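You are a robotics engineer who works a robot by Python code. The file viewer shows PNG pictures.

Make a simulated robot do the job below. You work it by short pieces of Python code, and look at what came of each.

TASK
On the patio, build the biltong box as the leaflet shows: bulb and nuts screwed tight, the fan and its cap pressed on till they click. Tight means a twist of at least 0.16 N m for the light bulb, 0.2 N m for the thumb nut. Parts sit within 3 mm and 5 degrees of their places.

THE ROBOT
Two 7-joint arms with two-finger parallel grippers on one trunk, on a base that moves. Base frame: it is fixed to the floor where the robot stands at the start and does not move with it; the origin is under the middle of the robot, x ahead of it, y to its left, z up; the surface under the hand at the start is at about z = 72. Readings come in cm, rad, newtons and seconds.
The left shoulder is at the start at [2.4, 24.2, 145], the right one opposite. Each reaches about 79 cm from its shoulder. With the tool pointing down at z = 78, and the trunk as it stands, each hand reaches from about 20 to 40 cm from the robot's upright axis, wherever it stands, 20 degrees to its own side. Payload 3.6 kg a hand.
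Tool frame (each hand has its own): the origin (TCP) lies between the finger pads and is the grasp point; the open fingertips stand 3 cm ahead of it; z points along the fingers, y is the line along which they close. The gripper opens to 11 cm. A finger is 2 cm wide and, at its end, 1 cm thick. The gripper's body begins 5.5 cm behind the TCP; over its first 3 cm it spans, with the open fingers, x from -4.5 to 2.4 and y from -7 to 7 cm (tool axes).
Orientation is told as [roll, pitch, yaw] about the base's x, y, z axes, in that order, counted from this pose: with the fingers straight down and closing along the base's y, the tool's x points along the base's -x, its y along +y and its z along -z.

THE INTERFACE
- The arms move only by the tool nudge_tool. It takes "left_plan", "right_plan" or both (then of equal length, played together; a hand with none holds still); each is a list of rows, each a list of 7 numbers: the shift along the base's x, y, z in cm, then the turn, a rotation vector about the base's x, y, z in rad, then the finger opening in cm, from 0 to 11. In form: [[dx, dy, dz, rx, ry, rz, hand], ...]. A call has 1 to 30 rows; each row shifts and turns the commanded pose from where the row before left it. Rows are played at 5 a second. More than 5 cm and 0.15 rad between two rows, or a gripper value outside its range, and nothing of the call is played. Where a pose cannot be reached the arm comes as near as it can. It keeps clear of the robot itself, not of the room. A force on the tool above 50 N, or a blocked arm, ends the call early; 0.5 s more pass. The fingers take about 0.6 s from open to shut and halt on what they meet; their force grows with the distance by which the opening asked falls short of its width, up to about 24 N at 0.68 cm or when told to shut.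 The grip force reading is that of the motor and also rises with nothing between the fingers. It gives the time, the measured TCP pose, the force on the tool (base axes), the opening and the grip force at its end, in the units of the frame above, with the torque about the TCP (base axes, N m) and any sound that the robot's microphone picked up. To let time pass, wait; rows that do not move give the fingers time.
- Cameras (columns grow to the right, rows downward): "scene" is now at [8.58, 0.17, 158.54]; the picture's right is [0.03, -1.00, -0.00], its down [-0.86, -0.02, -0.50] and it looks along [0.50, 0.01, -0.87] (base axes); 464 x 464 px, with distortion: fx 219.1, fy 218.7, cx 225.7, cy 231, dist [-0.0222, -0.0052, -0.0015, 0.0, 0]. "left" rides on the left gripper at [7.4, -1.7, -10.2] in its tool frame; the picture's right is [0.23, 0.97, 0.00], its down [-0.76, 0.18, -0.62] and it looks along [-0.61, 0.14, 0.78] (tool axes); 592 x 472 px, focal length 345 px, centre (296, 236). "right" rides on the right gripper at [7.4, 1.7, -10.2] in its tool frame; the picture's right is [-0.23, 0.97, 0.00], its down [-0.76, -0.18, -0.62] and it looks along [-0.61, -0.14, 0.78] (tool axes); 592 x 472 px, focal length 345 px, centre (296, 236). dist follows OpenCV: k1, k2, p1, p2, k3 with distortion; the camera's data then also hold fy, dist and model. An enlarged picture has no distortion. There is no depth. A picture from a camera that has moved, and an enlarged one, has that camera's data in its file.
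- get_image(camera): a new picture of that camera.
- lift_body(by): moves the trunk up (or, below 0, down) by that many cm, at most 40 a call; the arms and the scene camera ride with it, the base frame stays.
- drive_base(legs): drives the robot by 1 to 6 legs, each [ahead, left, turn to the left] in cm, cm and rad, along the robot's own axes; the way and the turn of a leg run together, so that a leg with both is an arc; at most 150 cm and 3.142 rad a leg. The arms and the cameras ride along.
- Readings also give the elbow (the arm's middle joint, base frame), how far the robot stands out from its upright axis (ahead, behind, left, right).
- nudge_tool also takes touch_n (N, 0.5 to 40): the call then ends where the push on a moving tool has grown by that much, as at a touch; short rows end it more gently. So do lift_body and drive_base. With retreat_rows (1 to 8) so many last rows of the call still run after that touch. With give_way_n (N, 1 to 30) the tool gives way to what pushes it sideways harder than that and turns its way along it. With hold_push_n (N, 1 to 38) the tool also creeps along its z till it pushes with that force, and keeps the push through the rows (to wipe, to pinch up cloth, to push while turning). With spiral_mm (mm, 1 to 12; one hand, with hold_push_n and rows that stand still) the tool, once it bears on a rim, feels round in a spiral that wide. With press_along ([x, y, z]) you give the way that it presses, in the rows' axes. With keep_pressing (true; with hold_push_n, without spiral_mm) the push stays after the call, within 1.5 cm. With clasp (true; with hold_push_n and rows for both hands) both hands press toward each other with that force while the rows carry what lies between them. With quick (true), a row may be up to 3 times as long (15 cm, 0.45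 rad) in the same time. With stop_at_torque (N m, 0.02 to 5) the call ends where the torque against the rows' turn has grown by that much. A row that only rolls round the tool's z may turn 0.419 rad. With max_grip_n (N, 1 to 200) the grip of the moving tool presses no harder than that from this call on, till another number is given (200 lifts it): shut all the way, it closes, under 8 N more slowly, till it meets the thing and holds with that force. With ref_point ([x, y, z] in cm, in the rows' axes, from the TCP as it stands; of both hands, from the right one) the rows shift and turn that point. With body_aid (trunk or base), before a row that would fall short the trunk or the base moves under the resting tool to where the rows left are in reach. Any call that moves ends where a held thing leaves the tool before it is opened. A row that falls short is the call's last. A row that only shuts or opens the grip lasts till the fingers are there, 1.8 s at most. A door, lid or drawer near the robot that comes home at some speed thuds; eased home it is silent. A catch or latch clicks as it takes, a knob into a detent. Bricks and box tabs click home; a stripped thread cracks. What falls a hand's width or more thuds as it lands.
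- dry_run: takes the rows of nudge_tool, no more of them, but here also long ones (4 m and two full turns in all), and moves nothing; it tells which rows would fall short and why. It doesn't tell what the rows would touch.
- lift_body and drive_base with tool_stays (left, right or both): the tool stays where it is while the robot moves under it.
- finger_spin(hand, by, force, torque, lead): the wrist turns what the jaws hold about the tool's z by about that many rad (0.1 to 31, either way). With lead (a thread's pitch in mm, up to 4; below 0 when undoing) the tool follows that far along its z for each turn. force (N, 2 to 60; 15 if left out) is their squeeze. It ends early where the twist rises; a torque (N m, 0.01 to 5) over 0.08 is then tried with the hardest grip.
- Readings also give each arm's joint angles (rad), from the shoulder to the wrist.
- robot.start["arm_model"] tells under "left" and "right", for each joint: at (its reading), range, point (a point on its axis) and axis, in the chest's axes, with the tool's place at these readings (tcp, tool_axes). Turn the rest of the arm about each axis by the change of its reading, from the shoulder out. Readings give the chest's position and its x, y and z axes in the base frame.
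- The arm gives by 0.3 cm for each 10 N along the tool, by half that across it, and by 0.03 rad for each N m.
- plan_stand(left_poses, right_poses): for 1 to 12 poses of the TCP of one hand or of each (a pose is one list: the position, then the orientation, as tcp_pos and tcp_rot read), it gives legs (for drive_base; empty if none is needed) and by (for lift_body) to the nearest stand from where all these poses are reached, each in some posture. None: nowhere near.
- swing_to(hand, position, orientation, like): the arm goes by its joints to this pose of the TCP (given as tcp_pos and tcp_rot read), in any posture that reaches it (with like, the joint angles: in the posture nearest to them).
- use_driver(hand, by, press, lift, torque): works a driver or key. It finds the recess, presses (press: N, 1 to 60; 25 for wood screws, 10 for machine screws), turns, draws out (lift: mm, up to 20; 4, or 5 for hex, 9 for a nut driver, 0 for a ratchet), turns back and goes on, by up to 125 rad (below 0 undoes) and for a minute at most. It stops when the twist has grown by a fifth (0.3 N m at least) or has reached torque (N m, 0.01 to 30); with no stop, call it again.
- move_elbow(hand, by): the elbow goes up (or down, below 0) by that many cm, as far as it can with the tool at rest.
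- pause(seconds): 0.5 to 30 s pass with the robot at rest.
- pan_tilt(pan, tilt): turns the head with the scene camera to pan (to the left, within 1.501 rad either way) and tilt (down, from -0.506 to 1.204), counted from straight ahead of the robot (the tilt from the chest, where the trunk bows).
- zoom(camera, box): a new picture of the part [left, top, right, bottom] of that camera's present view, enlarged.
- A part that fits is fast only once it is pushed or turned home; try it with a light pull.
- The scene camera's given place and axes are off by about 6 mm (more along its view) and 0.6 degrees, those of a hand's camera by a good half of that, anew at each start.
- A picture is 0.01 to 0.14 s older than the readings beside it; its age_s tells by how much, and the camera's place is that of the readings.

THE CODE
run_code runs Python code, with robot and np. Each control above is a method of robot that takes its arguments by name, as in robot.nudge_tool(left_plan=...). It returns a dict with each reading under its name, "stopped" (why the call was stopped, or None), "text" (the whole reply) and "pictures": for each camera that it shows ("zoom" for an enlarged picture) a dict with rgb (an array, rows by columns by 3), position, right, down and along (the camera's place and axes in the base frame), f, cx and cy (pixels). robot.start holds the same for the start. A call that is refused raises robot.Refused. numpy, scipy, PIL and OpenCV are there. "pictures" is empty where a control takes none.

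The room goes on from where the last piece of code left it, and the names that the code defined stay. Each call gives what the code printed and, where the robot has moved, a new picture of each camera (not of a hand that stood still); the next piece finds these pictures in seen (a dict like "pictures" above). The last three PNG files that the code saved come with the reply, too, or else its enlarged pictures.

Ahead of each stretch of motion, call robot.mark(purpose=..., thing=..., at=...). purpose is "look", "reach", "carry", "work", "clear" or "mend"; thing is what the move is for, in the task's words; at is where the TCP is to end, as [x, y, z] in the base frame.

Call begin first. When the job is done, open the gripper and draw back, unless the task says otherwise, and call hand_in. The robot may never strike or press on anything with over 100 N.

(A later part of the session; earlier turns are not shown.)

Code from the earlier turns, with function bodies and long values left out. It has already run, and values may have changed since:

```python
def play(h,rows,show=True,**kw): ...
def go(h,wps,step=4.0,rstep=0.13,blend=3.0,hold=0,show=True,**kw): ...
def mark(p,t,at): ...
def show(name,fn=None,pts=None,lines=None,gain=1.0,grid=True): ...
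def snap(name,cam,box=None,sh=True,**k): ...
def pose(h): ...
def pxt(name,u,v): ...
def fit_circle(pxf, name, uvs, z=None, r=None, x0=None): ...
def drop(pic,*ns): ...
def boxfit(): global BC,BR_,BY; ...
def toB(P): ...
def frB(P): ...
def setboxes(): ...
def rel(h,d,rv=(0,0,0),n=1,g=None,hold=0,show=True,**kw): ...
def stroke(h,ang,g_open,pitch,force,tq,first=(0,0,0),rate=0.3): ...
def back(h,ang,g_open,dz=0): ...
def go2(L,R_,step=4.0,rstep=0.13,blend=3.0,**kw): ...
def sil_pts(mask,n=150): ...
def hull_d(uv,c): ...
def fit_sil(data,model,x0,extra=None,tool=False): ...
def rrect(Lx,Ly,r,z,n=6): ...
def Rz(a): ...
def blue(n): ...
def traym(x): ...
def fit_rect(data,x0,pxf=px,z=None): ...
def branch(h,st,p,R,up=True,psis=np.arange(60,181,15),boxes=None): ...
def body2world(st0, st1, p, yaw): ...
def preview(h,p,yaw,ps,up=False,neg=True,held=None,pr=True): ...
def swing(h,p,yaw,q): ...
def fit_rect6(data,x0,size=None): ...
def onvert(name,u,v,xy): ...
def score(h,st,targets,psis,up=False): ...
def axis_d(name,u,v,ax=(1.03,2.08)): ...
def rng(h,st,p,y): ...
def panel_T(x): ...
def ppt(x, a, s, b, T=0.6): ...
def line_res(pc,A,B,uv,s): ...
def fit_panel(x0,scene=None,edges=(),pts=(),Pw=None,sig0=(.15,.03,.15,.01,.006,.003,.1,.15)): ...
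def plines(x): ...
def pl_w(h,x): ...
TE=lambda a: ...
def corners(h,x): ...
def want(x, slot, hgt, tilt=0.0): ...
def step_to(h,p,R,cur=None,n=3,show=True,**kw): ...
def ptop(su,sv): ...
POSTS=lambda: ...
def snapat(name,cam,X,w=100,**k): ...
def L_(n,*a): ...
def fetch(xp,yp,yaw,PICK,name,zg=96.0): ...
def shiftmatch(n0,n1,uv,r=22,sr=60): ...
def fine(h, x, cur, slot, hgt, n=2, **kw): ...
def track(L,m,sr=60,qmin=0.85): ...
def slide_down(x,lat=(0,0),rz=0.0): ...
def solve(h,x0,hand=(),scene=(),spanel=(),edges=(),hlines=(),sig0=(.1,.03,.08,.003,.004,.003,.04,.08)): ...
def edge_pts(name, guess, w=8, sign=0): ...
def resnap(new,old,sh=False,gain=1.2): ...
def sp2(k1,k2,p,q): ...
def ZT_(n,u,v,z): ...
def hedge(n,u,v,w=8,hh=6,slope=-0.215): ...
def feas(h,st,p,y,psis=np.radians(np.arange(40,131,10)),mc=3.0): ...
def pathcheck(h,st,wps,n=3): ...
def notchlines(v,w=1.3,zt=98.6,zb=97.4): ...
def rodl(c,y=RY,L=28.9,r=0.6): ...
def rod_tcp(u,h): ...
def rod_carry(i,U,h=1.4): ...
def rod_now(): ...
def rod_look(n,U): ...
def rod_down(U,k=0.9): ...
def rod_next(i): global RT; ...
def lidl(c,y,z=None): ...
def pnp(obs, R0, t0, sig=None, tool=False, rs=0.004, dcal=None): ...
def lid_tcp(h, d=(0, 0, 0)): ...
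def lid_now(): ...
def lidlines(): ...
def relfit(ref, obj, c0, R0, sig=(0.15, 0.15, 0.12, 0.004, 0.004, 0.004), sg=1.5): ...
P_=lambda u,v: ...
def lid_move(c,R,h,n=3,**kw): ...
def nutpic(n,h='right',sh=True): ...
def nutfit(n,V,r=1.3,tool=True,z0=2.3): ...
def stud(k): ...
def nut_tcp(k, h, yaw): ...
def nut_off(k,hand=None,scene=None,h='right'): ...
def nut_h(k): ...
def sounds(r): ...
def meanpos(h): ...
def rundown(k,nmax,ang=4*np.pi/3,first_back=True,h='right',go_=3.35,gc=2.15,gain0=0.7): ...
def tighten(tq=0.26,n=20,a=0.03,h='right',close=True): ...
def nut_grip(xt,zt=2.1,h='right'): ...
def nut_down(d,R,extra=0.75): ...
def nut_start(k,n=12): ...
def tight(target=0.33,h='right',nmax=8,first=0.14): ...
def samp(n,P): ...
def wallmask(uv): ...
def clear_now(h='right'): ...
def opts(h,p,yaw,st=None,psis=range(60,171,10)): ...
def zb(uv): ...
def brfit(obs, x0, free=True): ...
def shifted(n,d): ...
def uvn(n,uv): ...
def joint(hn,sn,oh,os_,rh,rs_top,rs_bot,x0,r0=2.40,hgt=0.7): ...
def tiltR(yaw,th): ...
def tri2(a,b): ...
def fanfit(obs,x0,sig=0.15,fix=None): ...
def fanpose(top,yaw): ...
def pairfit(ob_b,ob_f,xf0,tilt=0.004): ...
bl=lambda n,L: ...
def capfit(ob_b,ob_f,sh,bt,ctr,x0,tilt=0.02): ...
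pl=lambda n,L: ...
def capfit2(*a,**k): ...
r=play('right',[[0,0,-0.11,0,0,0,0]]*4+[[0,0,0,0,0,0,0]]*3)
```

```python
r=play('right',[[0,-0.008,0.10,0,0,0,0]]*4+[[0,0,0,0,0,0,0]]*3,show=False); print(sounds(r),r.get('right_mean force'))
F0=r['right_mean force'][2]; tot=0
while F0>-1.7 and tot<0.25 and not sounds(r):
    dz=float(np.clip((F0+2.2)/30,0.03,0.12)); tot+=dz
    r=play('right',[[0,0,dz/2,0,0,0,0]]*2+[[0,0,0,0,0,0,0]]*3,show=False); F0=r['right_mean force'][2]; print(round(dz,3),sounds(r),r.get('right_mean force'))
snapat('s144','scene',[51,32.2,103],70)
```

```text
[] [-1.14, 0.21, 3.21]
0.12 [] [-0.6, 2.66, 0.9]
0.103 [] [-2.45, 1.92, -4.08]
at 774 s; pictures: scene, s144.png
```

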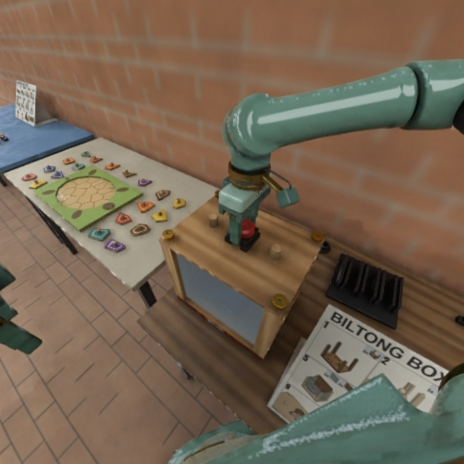

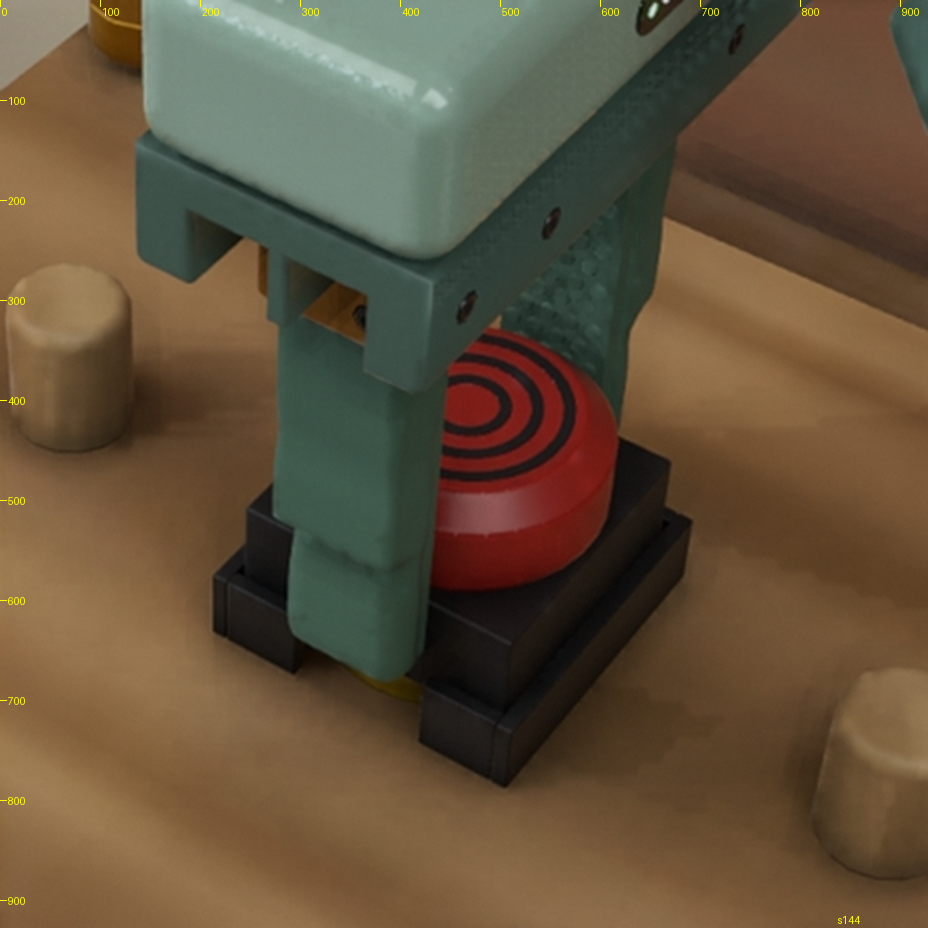

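```python
tp=[57,16,116]
mark('clear','fan and cap',tp)
r=play('right',[[0.03,-0.03,-0.11,0,0,0,0],[0,0,0,0,0,0,6.3]],show=False); print(sounds(r))
p,R=pose('right')
r=go('right',[(p+[0,0,3],None,6.3),(p+[0,0,6.5],None,6.5),(tp,1.9,7.0)],step=3.5,blend=2.0); print(sounds(r))
snapat('r145','right',[51,32.2,102],130); snapat('s145','scene',[51,32.2,102],60); snapat('s145b','scene',[49,32.2,90],230)
```

```text
[]
right joints allow a turn about the tool's z of: [3.142, -3.84]
right [ 56.94  16.1  116.2 ] rot [-0.001 -0.005  1.903] (read [56.97, 16.18, 116.23] ) F [-0.3, 0.5, -0.2] T [-0.03, -0.03, -0.02] gap 7.0 gf 0.1 
   q [-0.541, 1.897, 1.114, 2.168, 2.772, -2.168, 0.689] elbow [61.74, -12.14, 128.62] psi [88, (15.5, 'leaf1')]
   t 776.7 base [10.12, 6.92, 0.938] chest [12.83, 10.82, 120.17]
[]
at 777 s; pictures: scene, right, r145.png, s145.png, s145b.png
```

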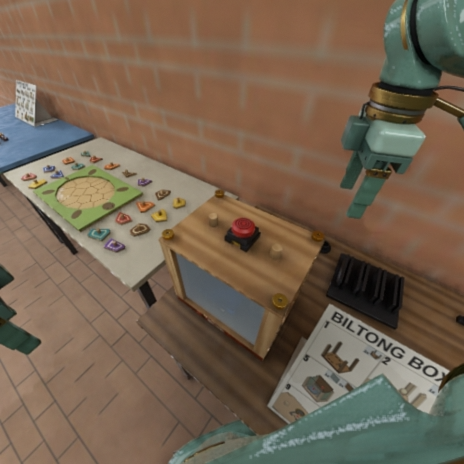

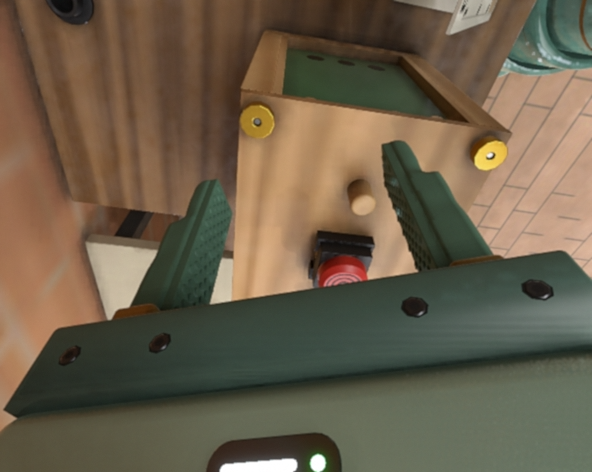

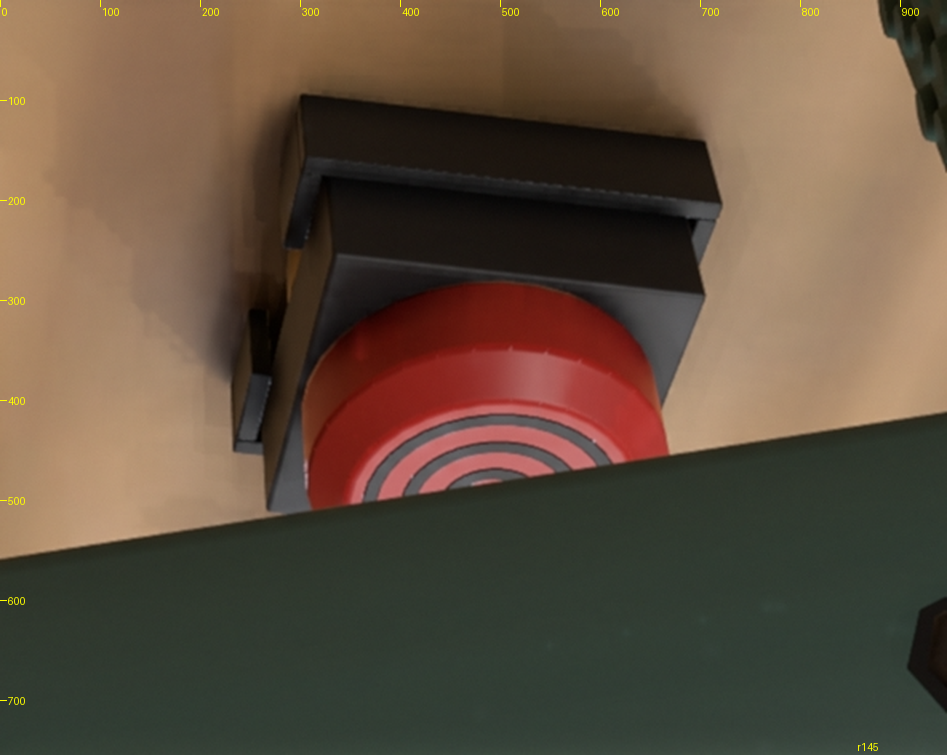

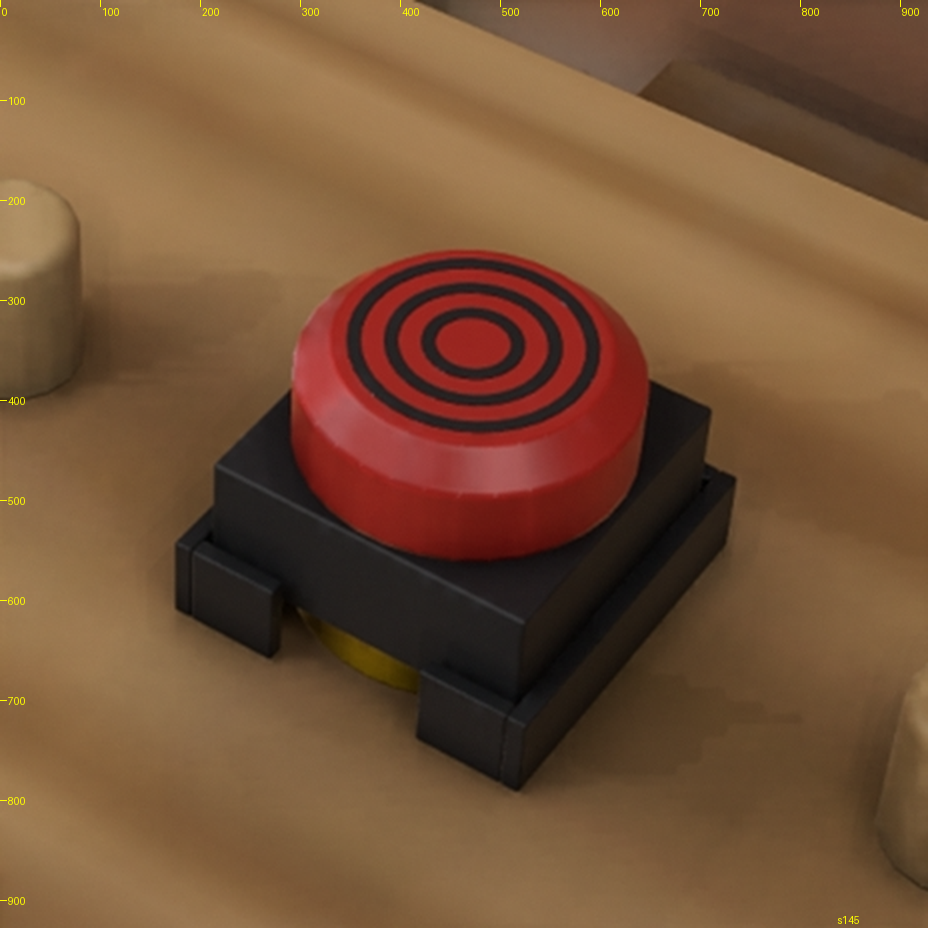

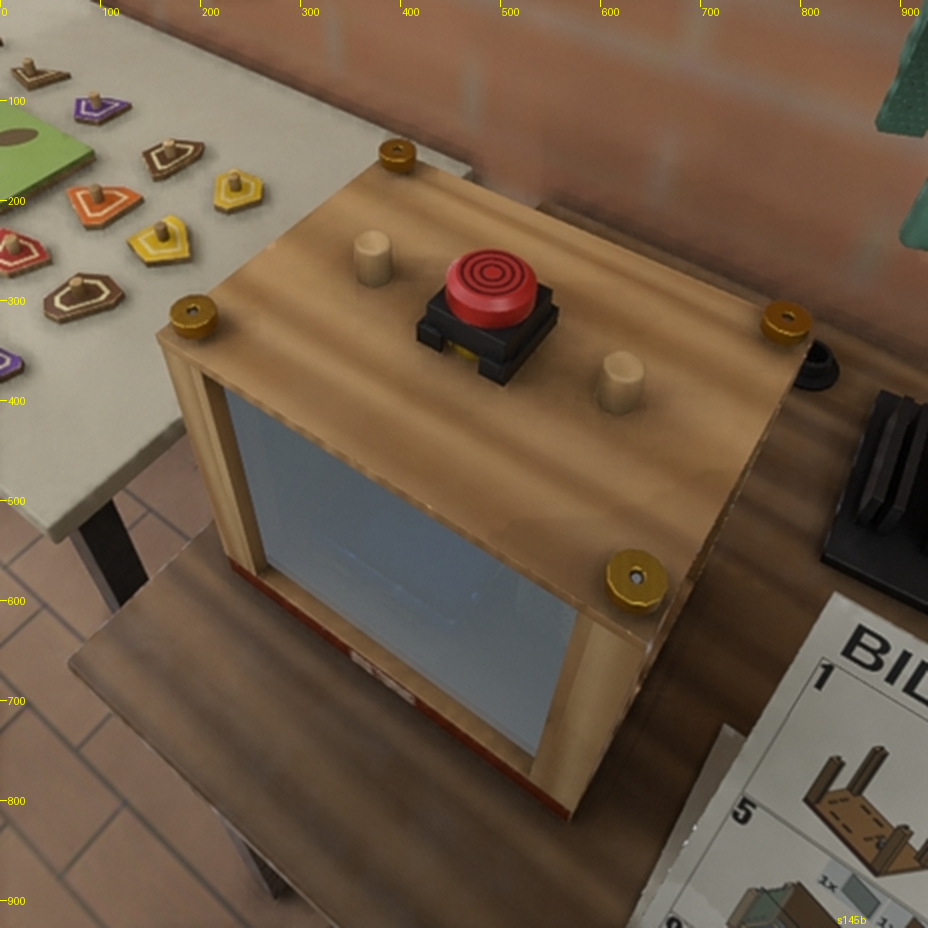

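```python
ob_b=bl('r145',[((1,-1,'c',1),(305,157)),((1,-1,'c',0),(301,93)),((-1,-1,'c',1),(723,204)),((-1,-1,'c',0),(705,141)),((1,1,'c',1),(233,452))])+bl('s145',[((-1,1,'c',1),(175,542)),((-1,1,'c',0),(175,608)),((-1,-1,'c',1),(521,723)),((-1,-1,'c',0),(517,792)),((1,-1,'c',1),(737,478))])
ob_f=bl('r145',[((1,-1,1),(335,253)),((-1,-1,1),(705,295)),((1,1,1),(266,512))])+bl('s145',[((-1,1,1),(214,466)),((-1,-1,1),(524,622)),((1,-1,1),(712,410))])
xk=capfitF(ob_b,ob_f,pl('r145',[(510,347),(420,357),(345,402),(310,460),(600,372),(660,430)])+pl('s145',[(649,385),(628,445),(560,484),(470,494),(380,468),(315,422),(292,370)]),pl('r145',[(500,282),(420,293),(580,297),(350,330)])+pl('s145',[(470,561),(550,551),(610,518),(390,543),(320,497)]),[('s145',(473,343))],[51.05,32.27,102.4])
snap('l146','left',sh=False); show('l146',gain=1.3); snapat('s146','scene',[46,31,80],150,sh=False); show('s146',gain=1.4)
```

```text
cap foot rel fan top [-0.061 -0.008  0.089] sd [0.025 0.027 0.023 0.012 0.01 ] tilt [0.011 0.032] r,h,H [2.394 1.235 1.701] fan top 2.795
[ 0.3  0.  -0.1  0.6 -0.7  1.   0.   0.5 -0.1  0.   0.6  0.2  0.6 -0.4  1.9  2.5 -0.3 -0.5 -0.4  0.2 -1.   0.6  0.5  0.6 -0.3 -0.3 -0.1 -0.5 -0.8  1.7  0.1
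 -0.3 -0.2  1.1 -0.4 -0.3 -2.  -2.1 -0.2  1.8  0.6  0.6 -1.5  0.7  1.4 -0.5 -0.8  0.7 -0.7  0.7  1.1  1.6 -0.6 -0.6  0.8  0.2  0.3 -0.3 -0.1  0.2  0.3 -0.5
  0.5  1.6  0.2  0.8  0.4 -0.1 -0. ]
at 777 s; pictures: l146.png, s146.png
```

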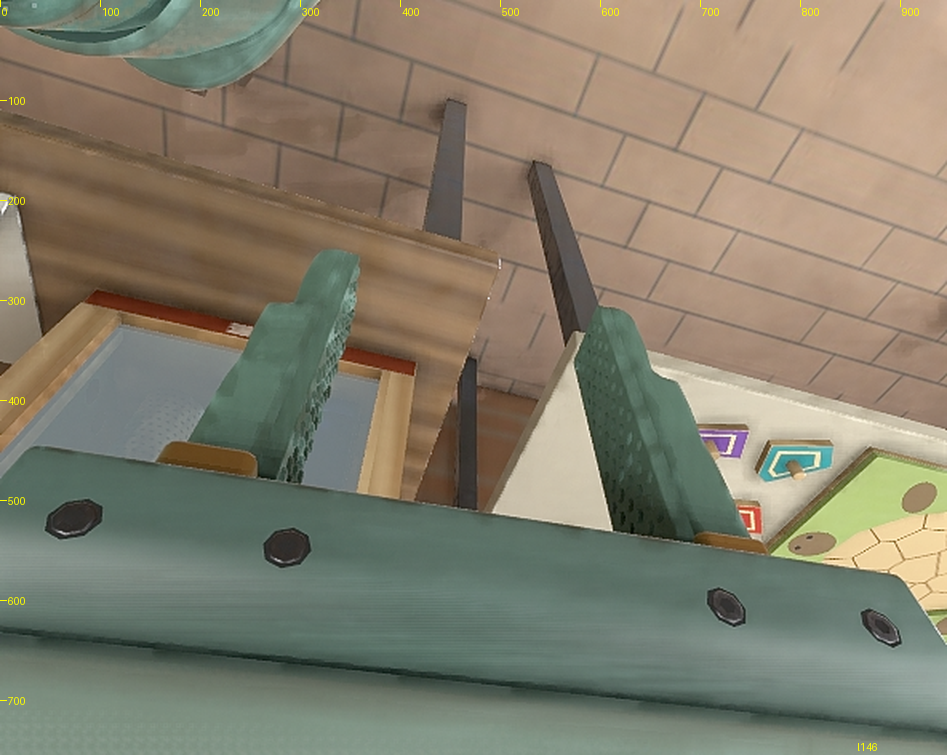

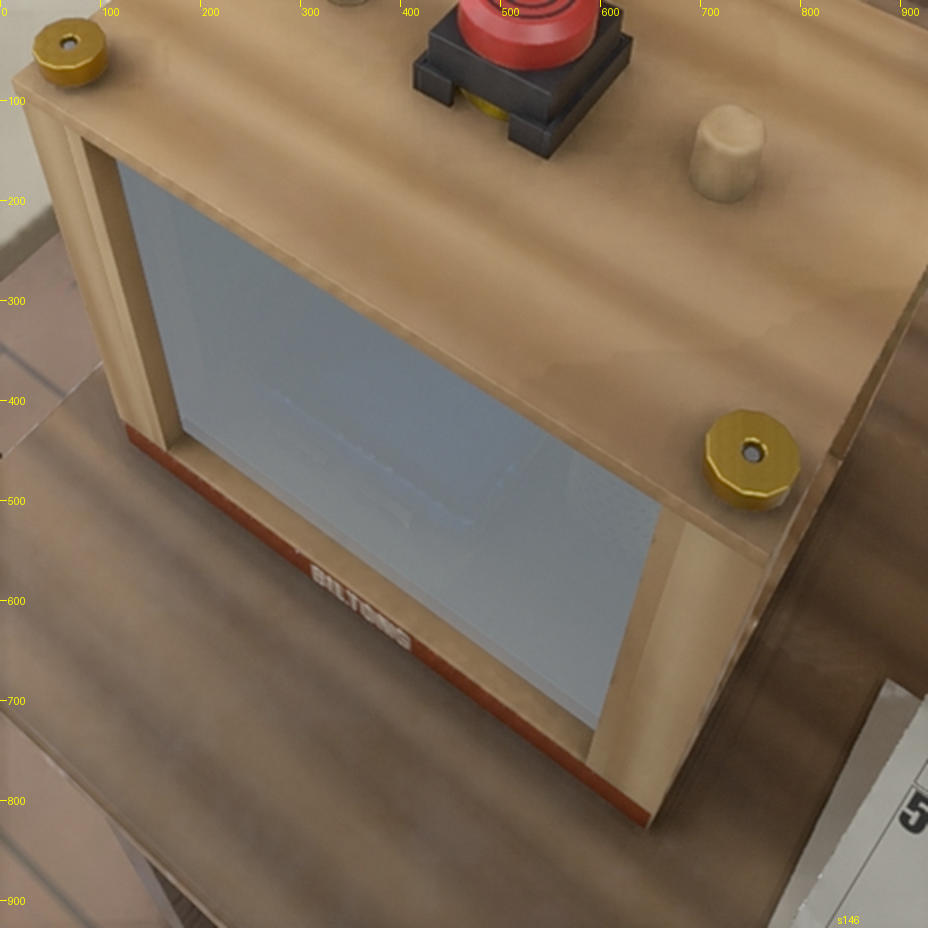

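Request:
hand_in()

```text
Handed in.
```

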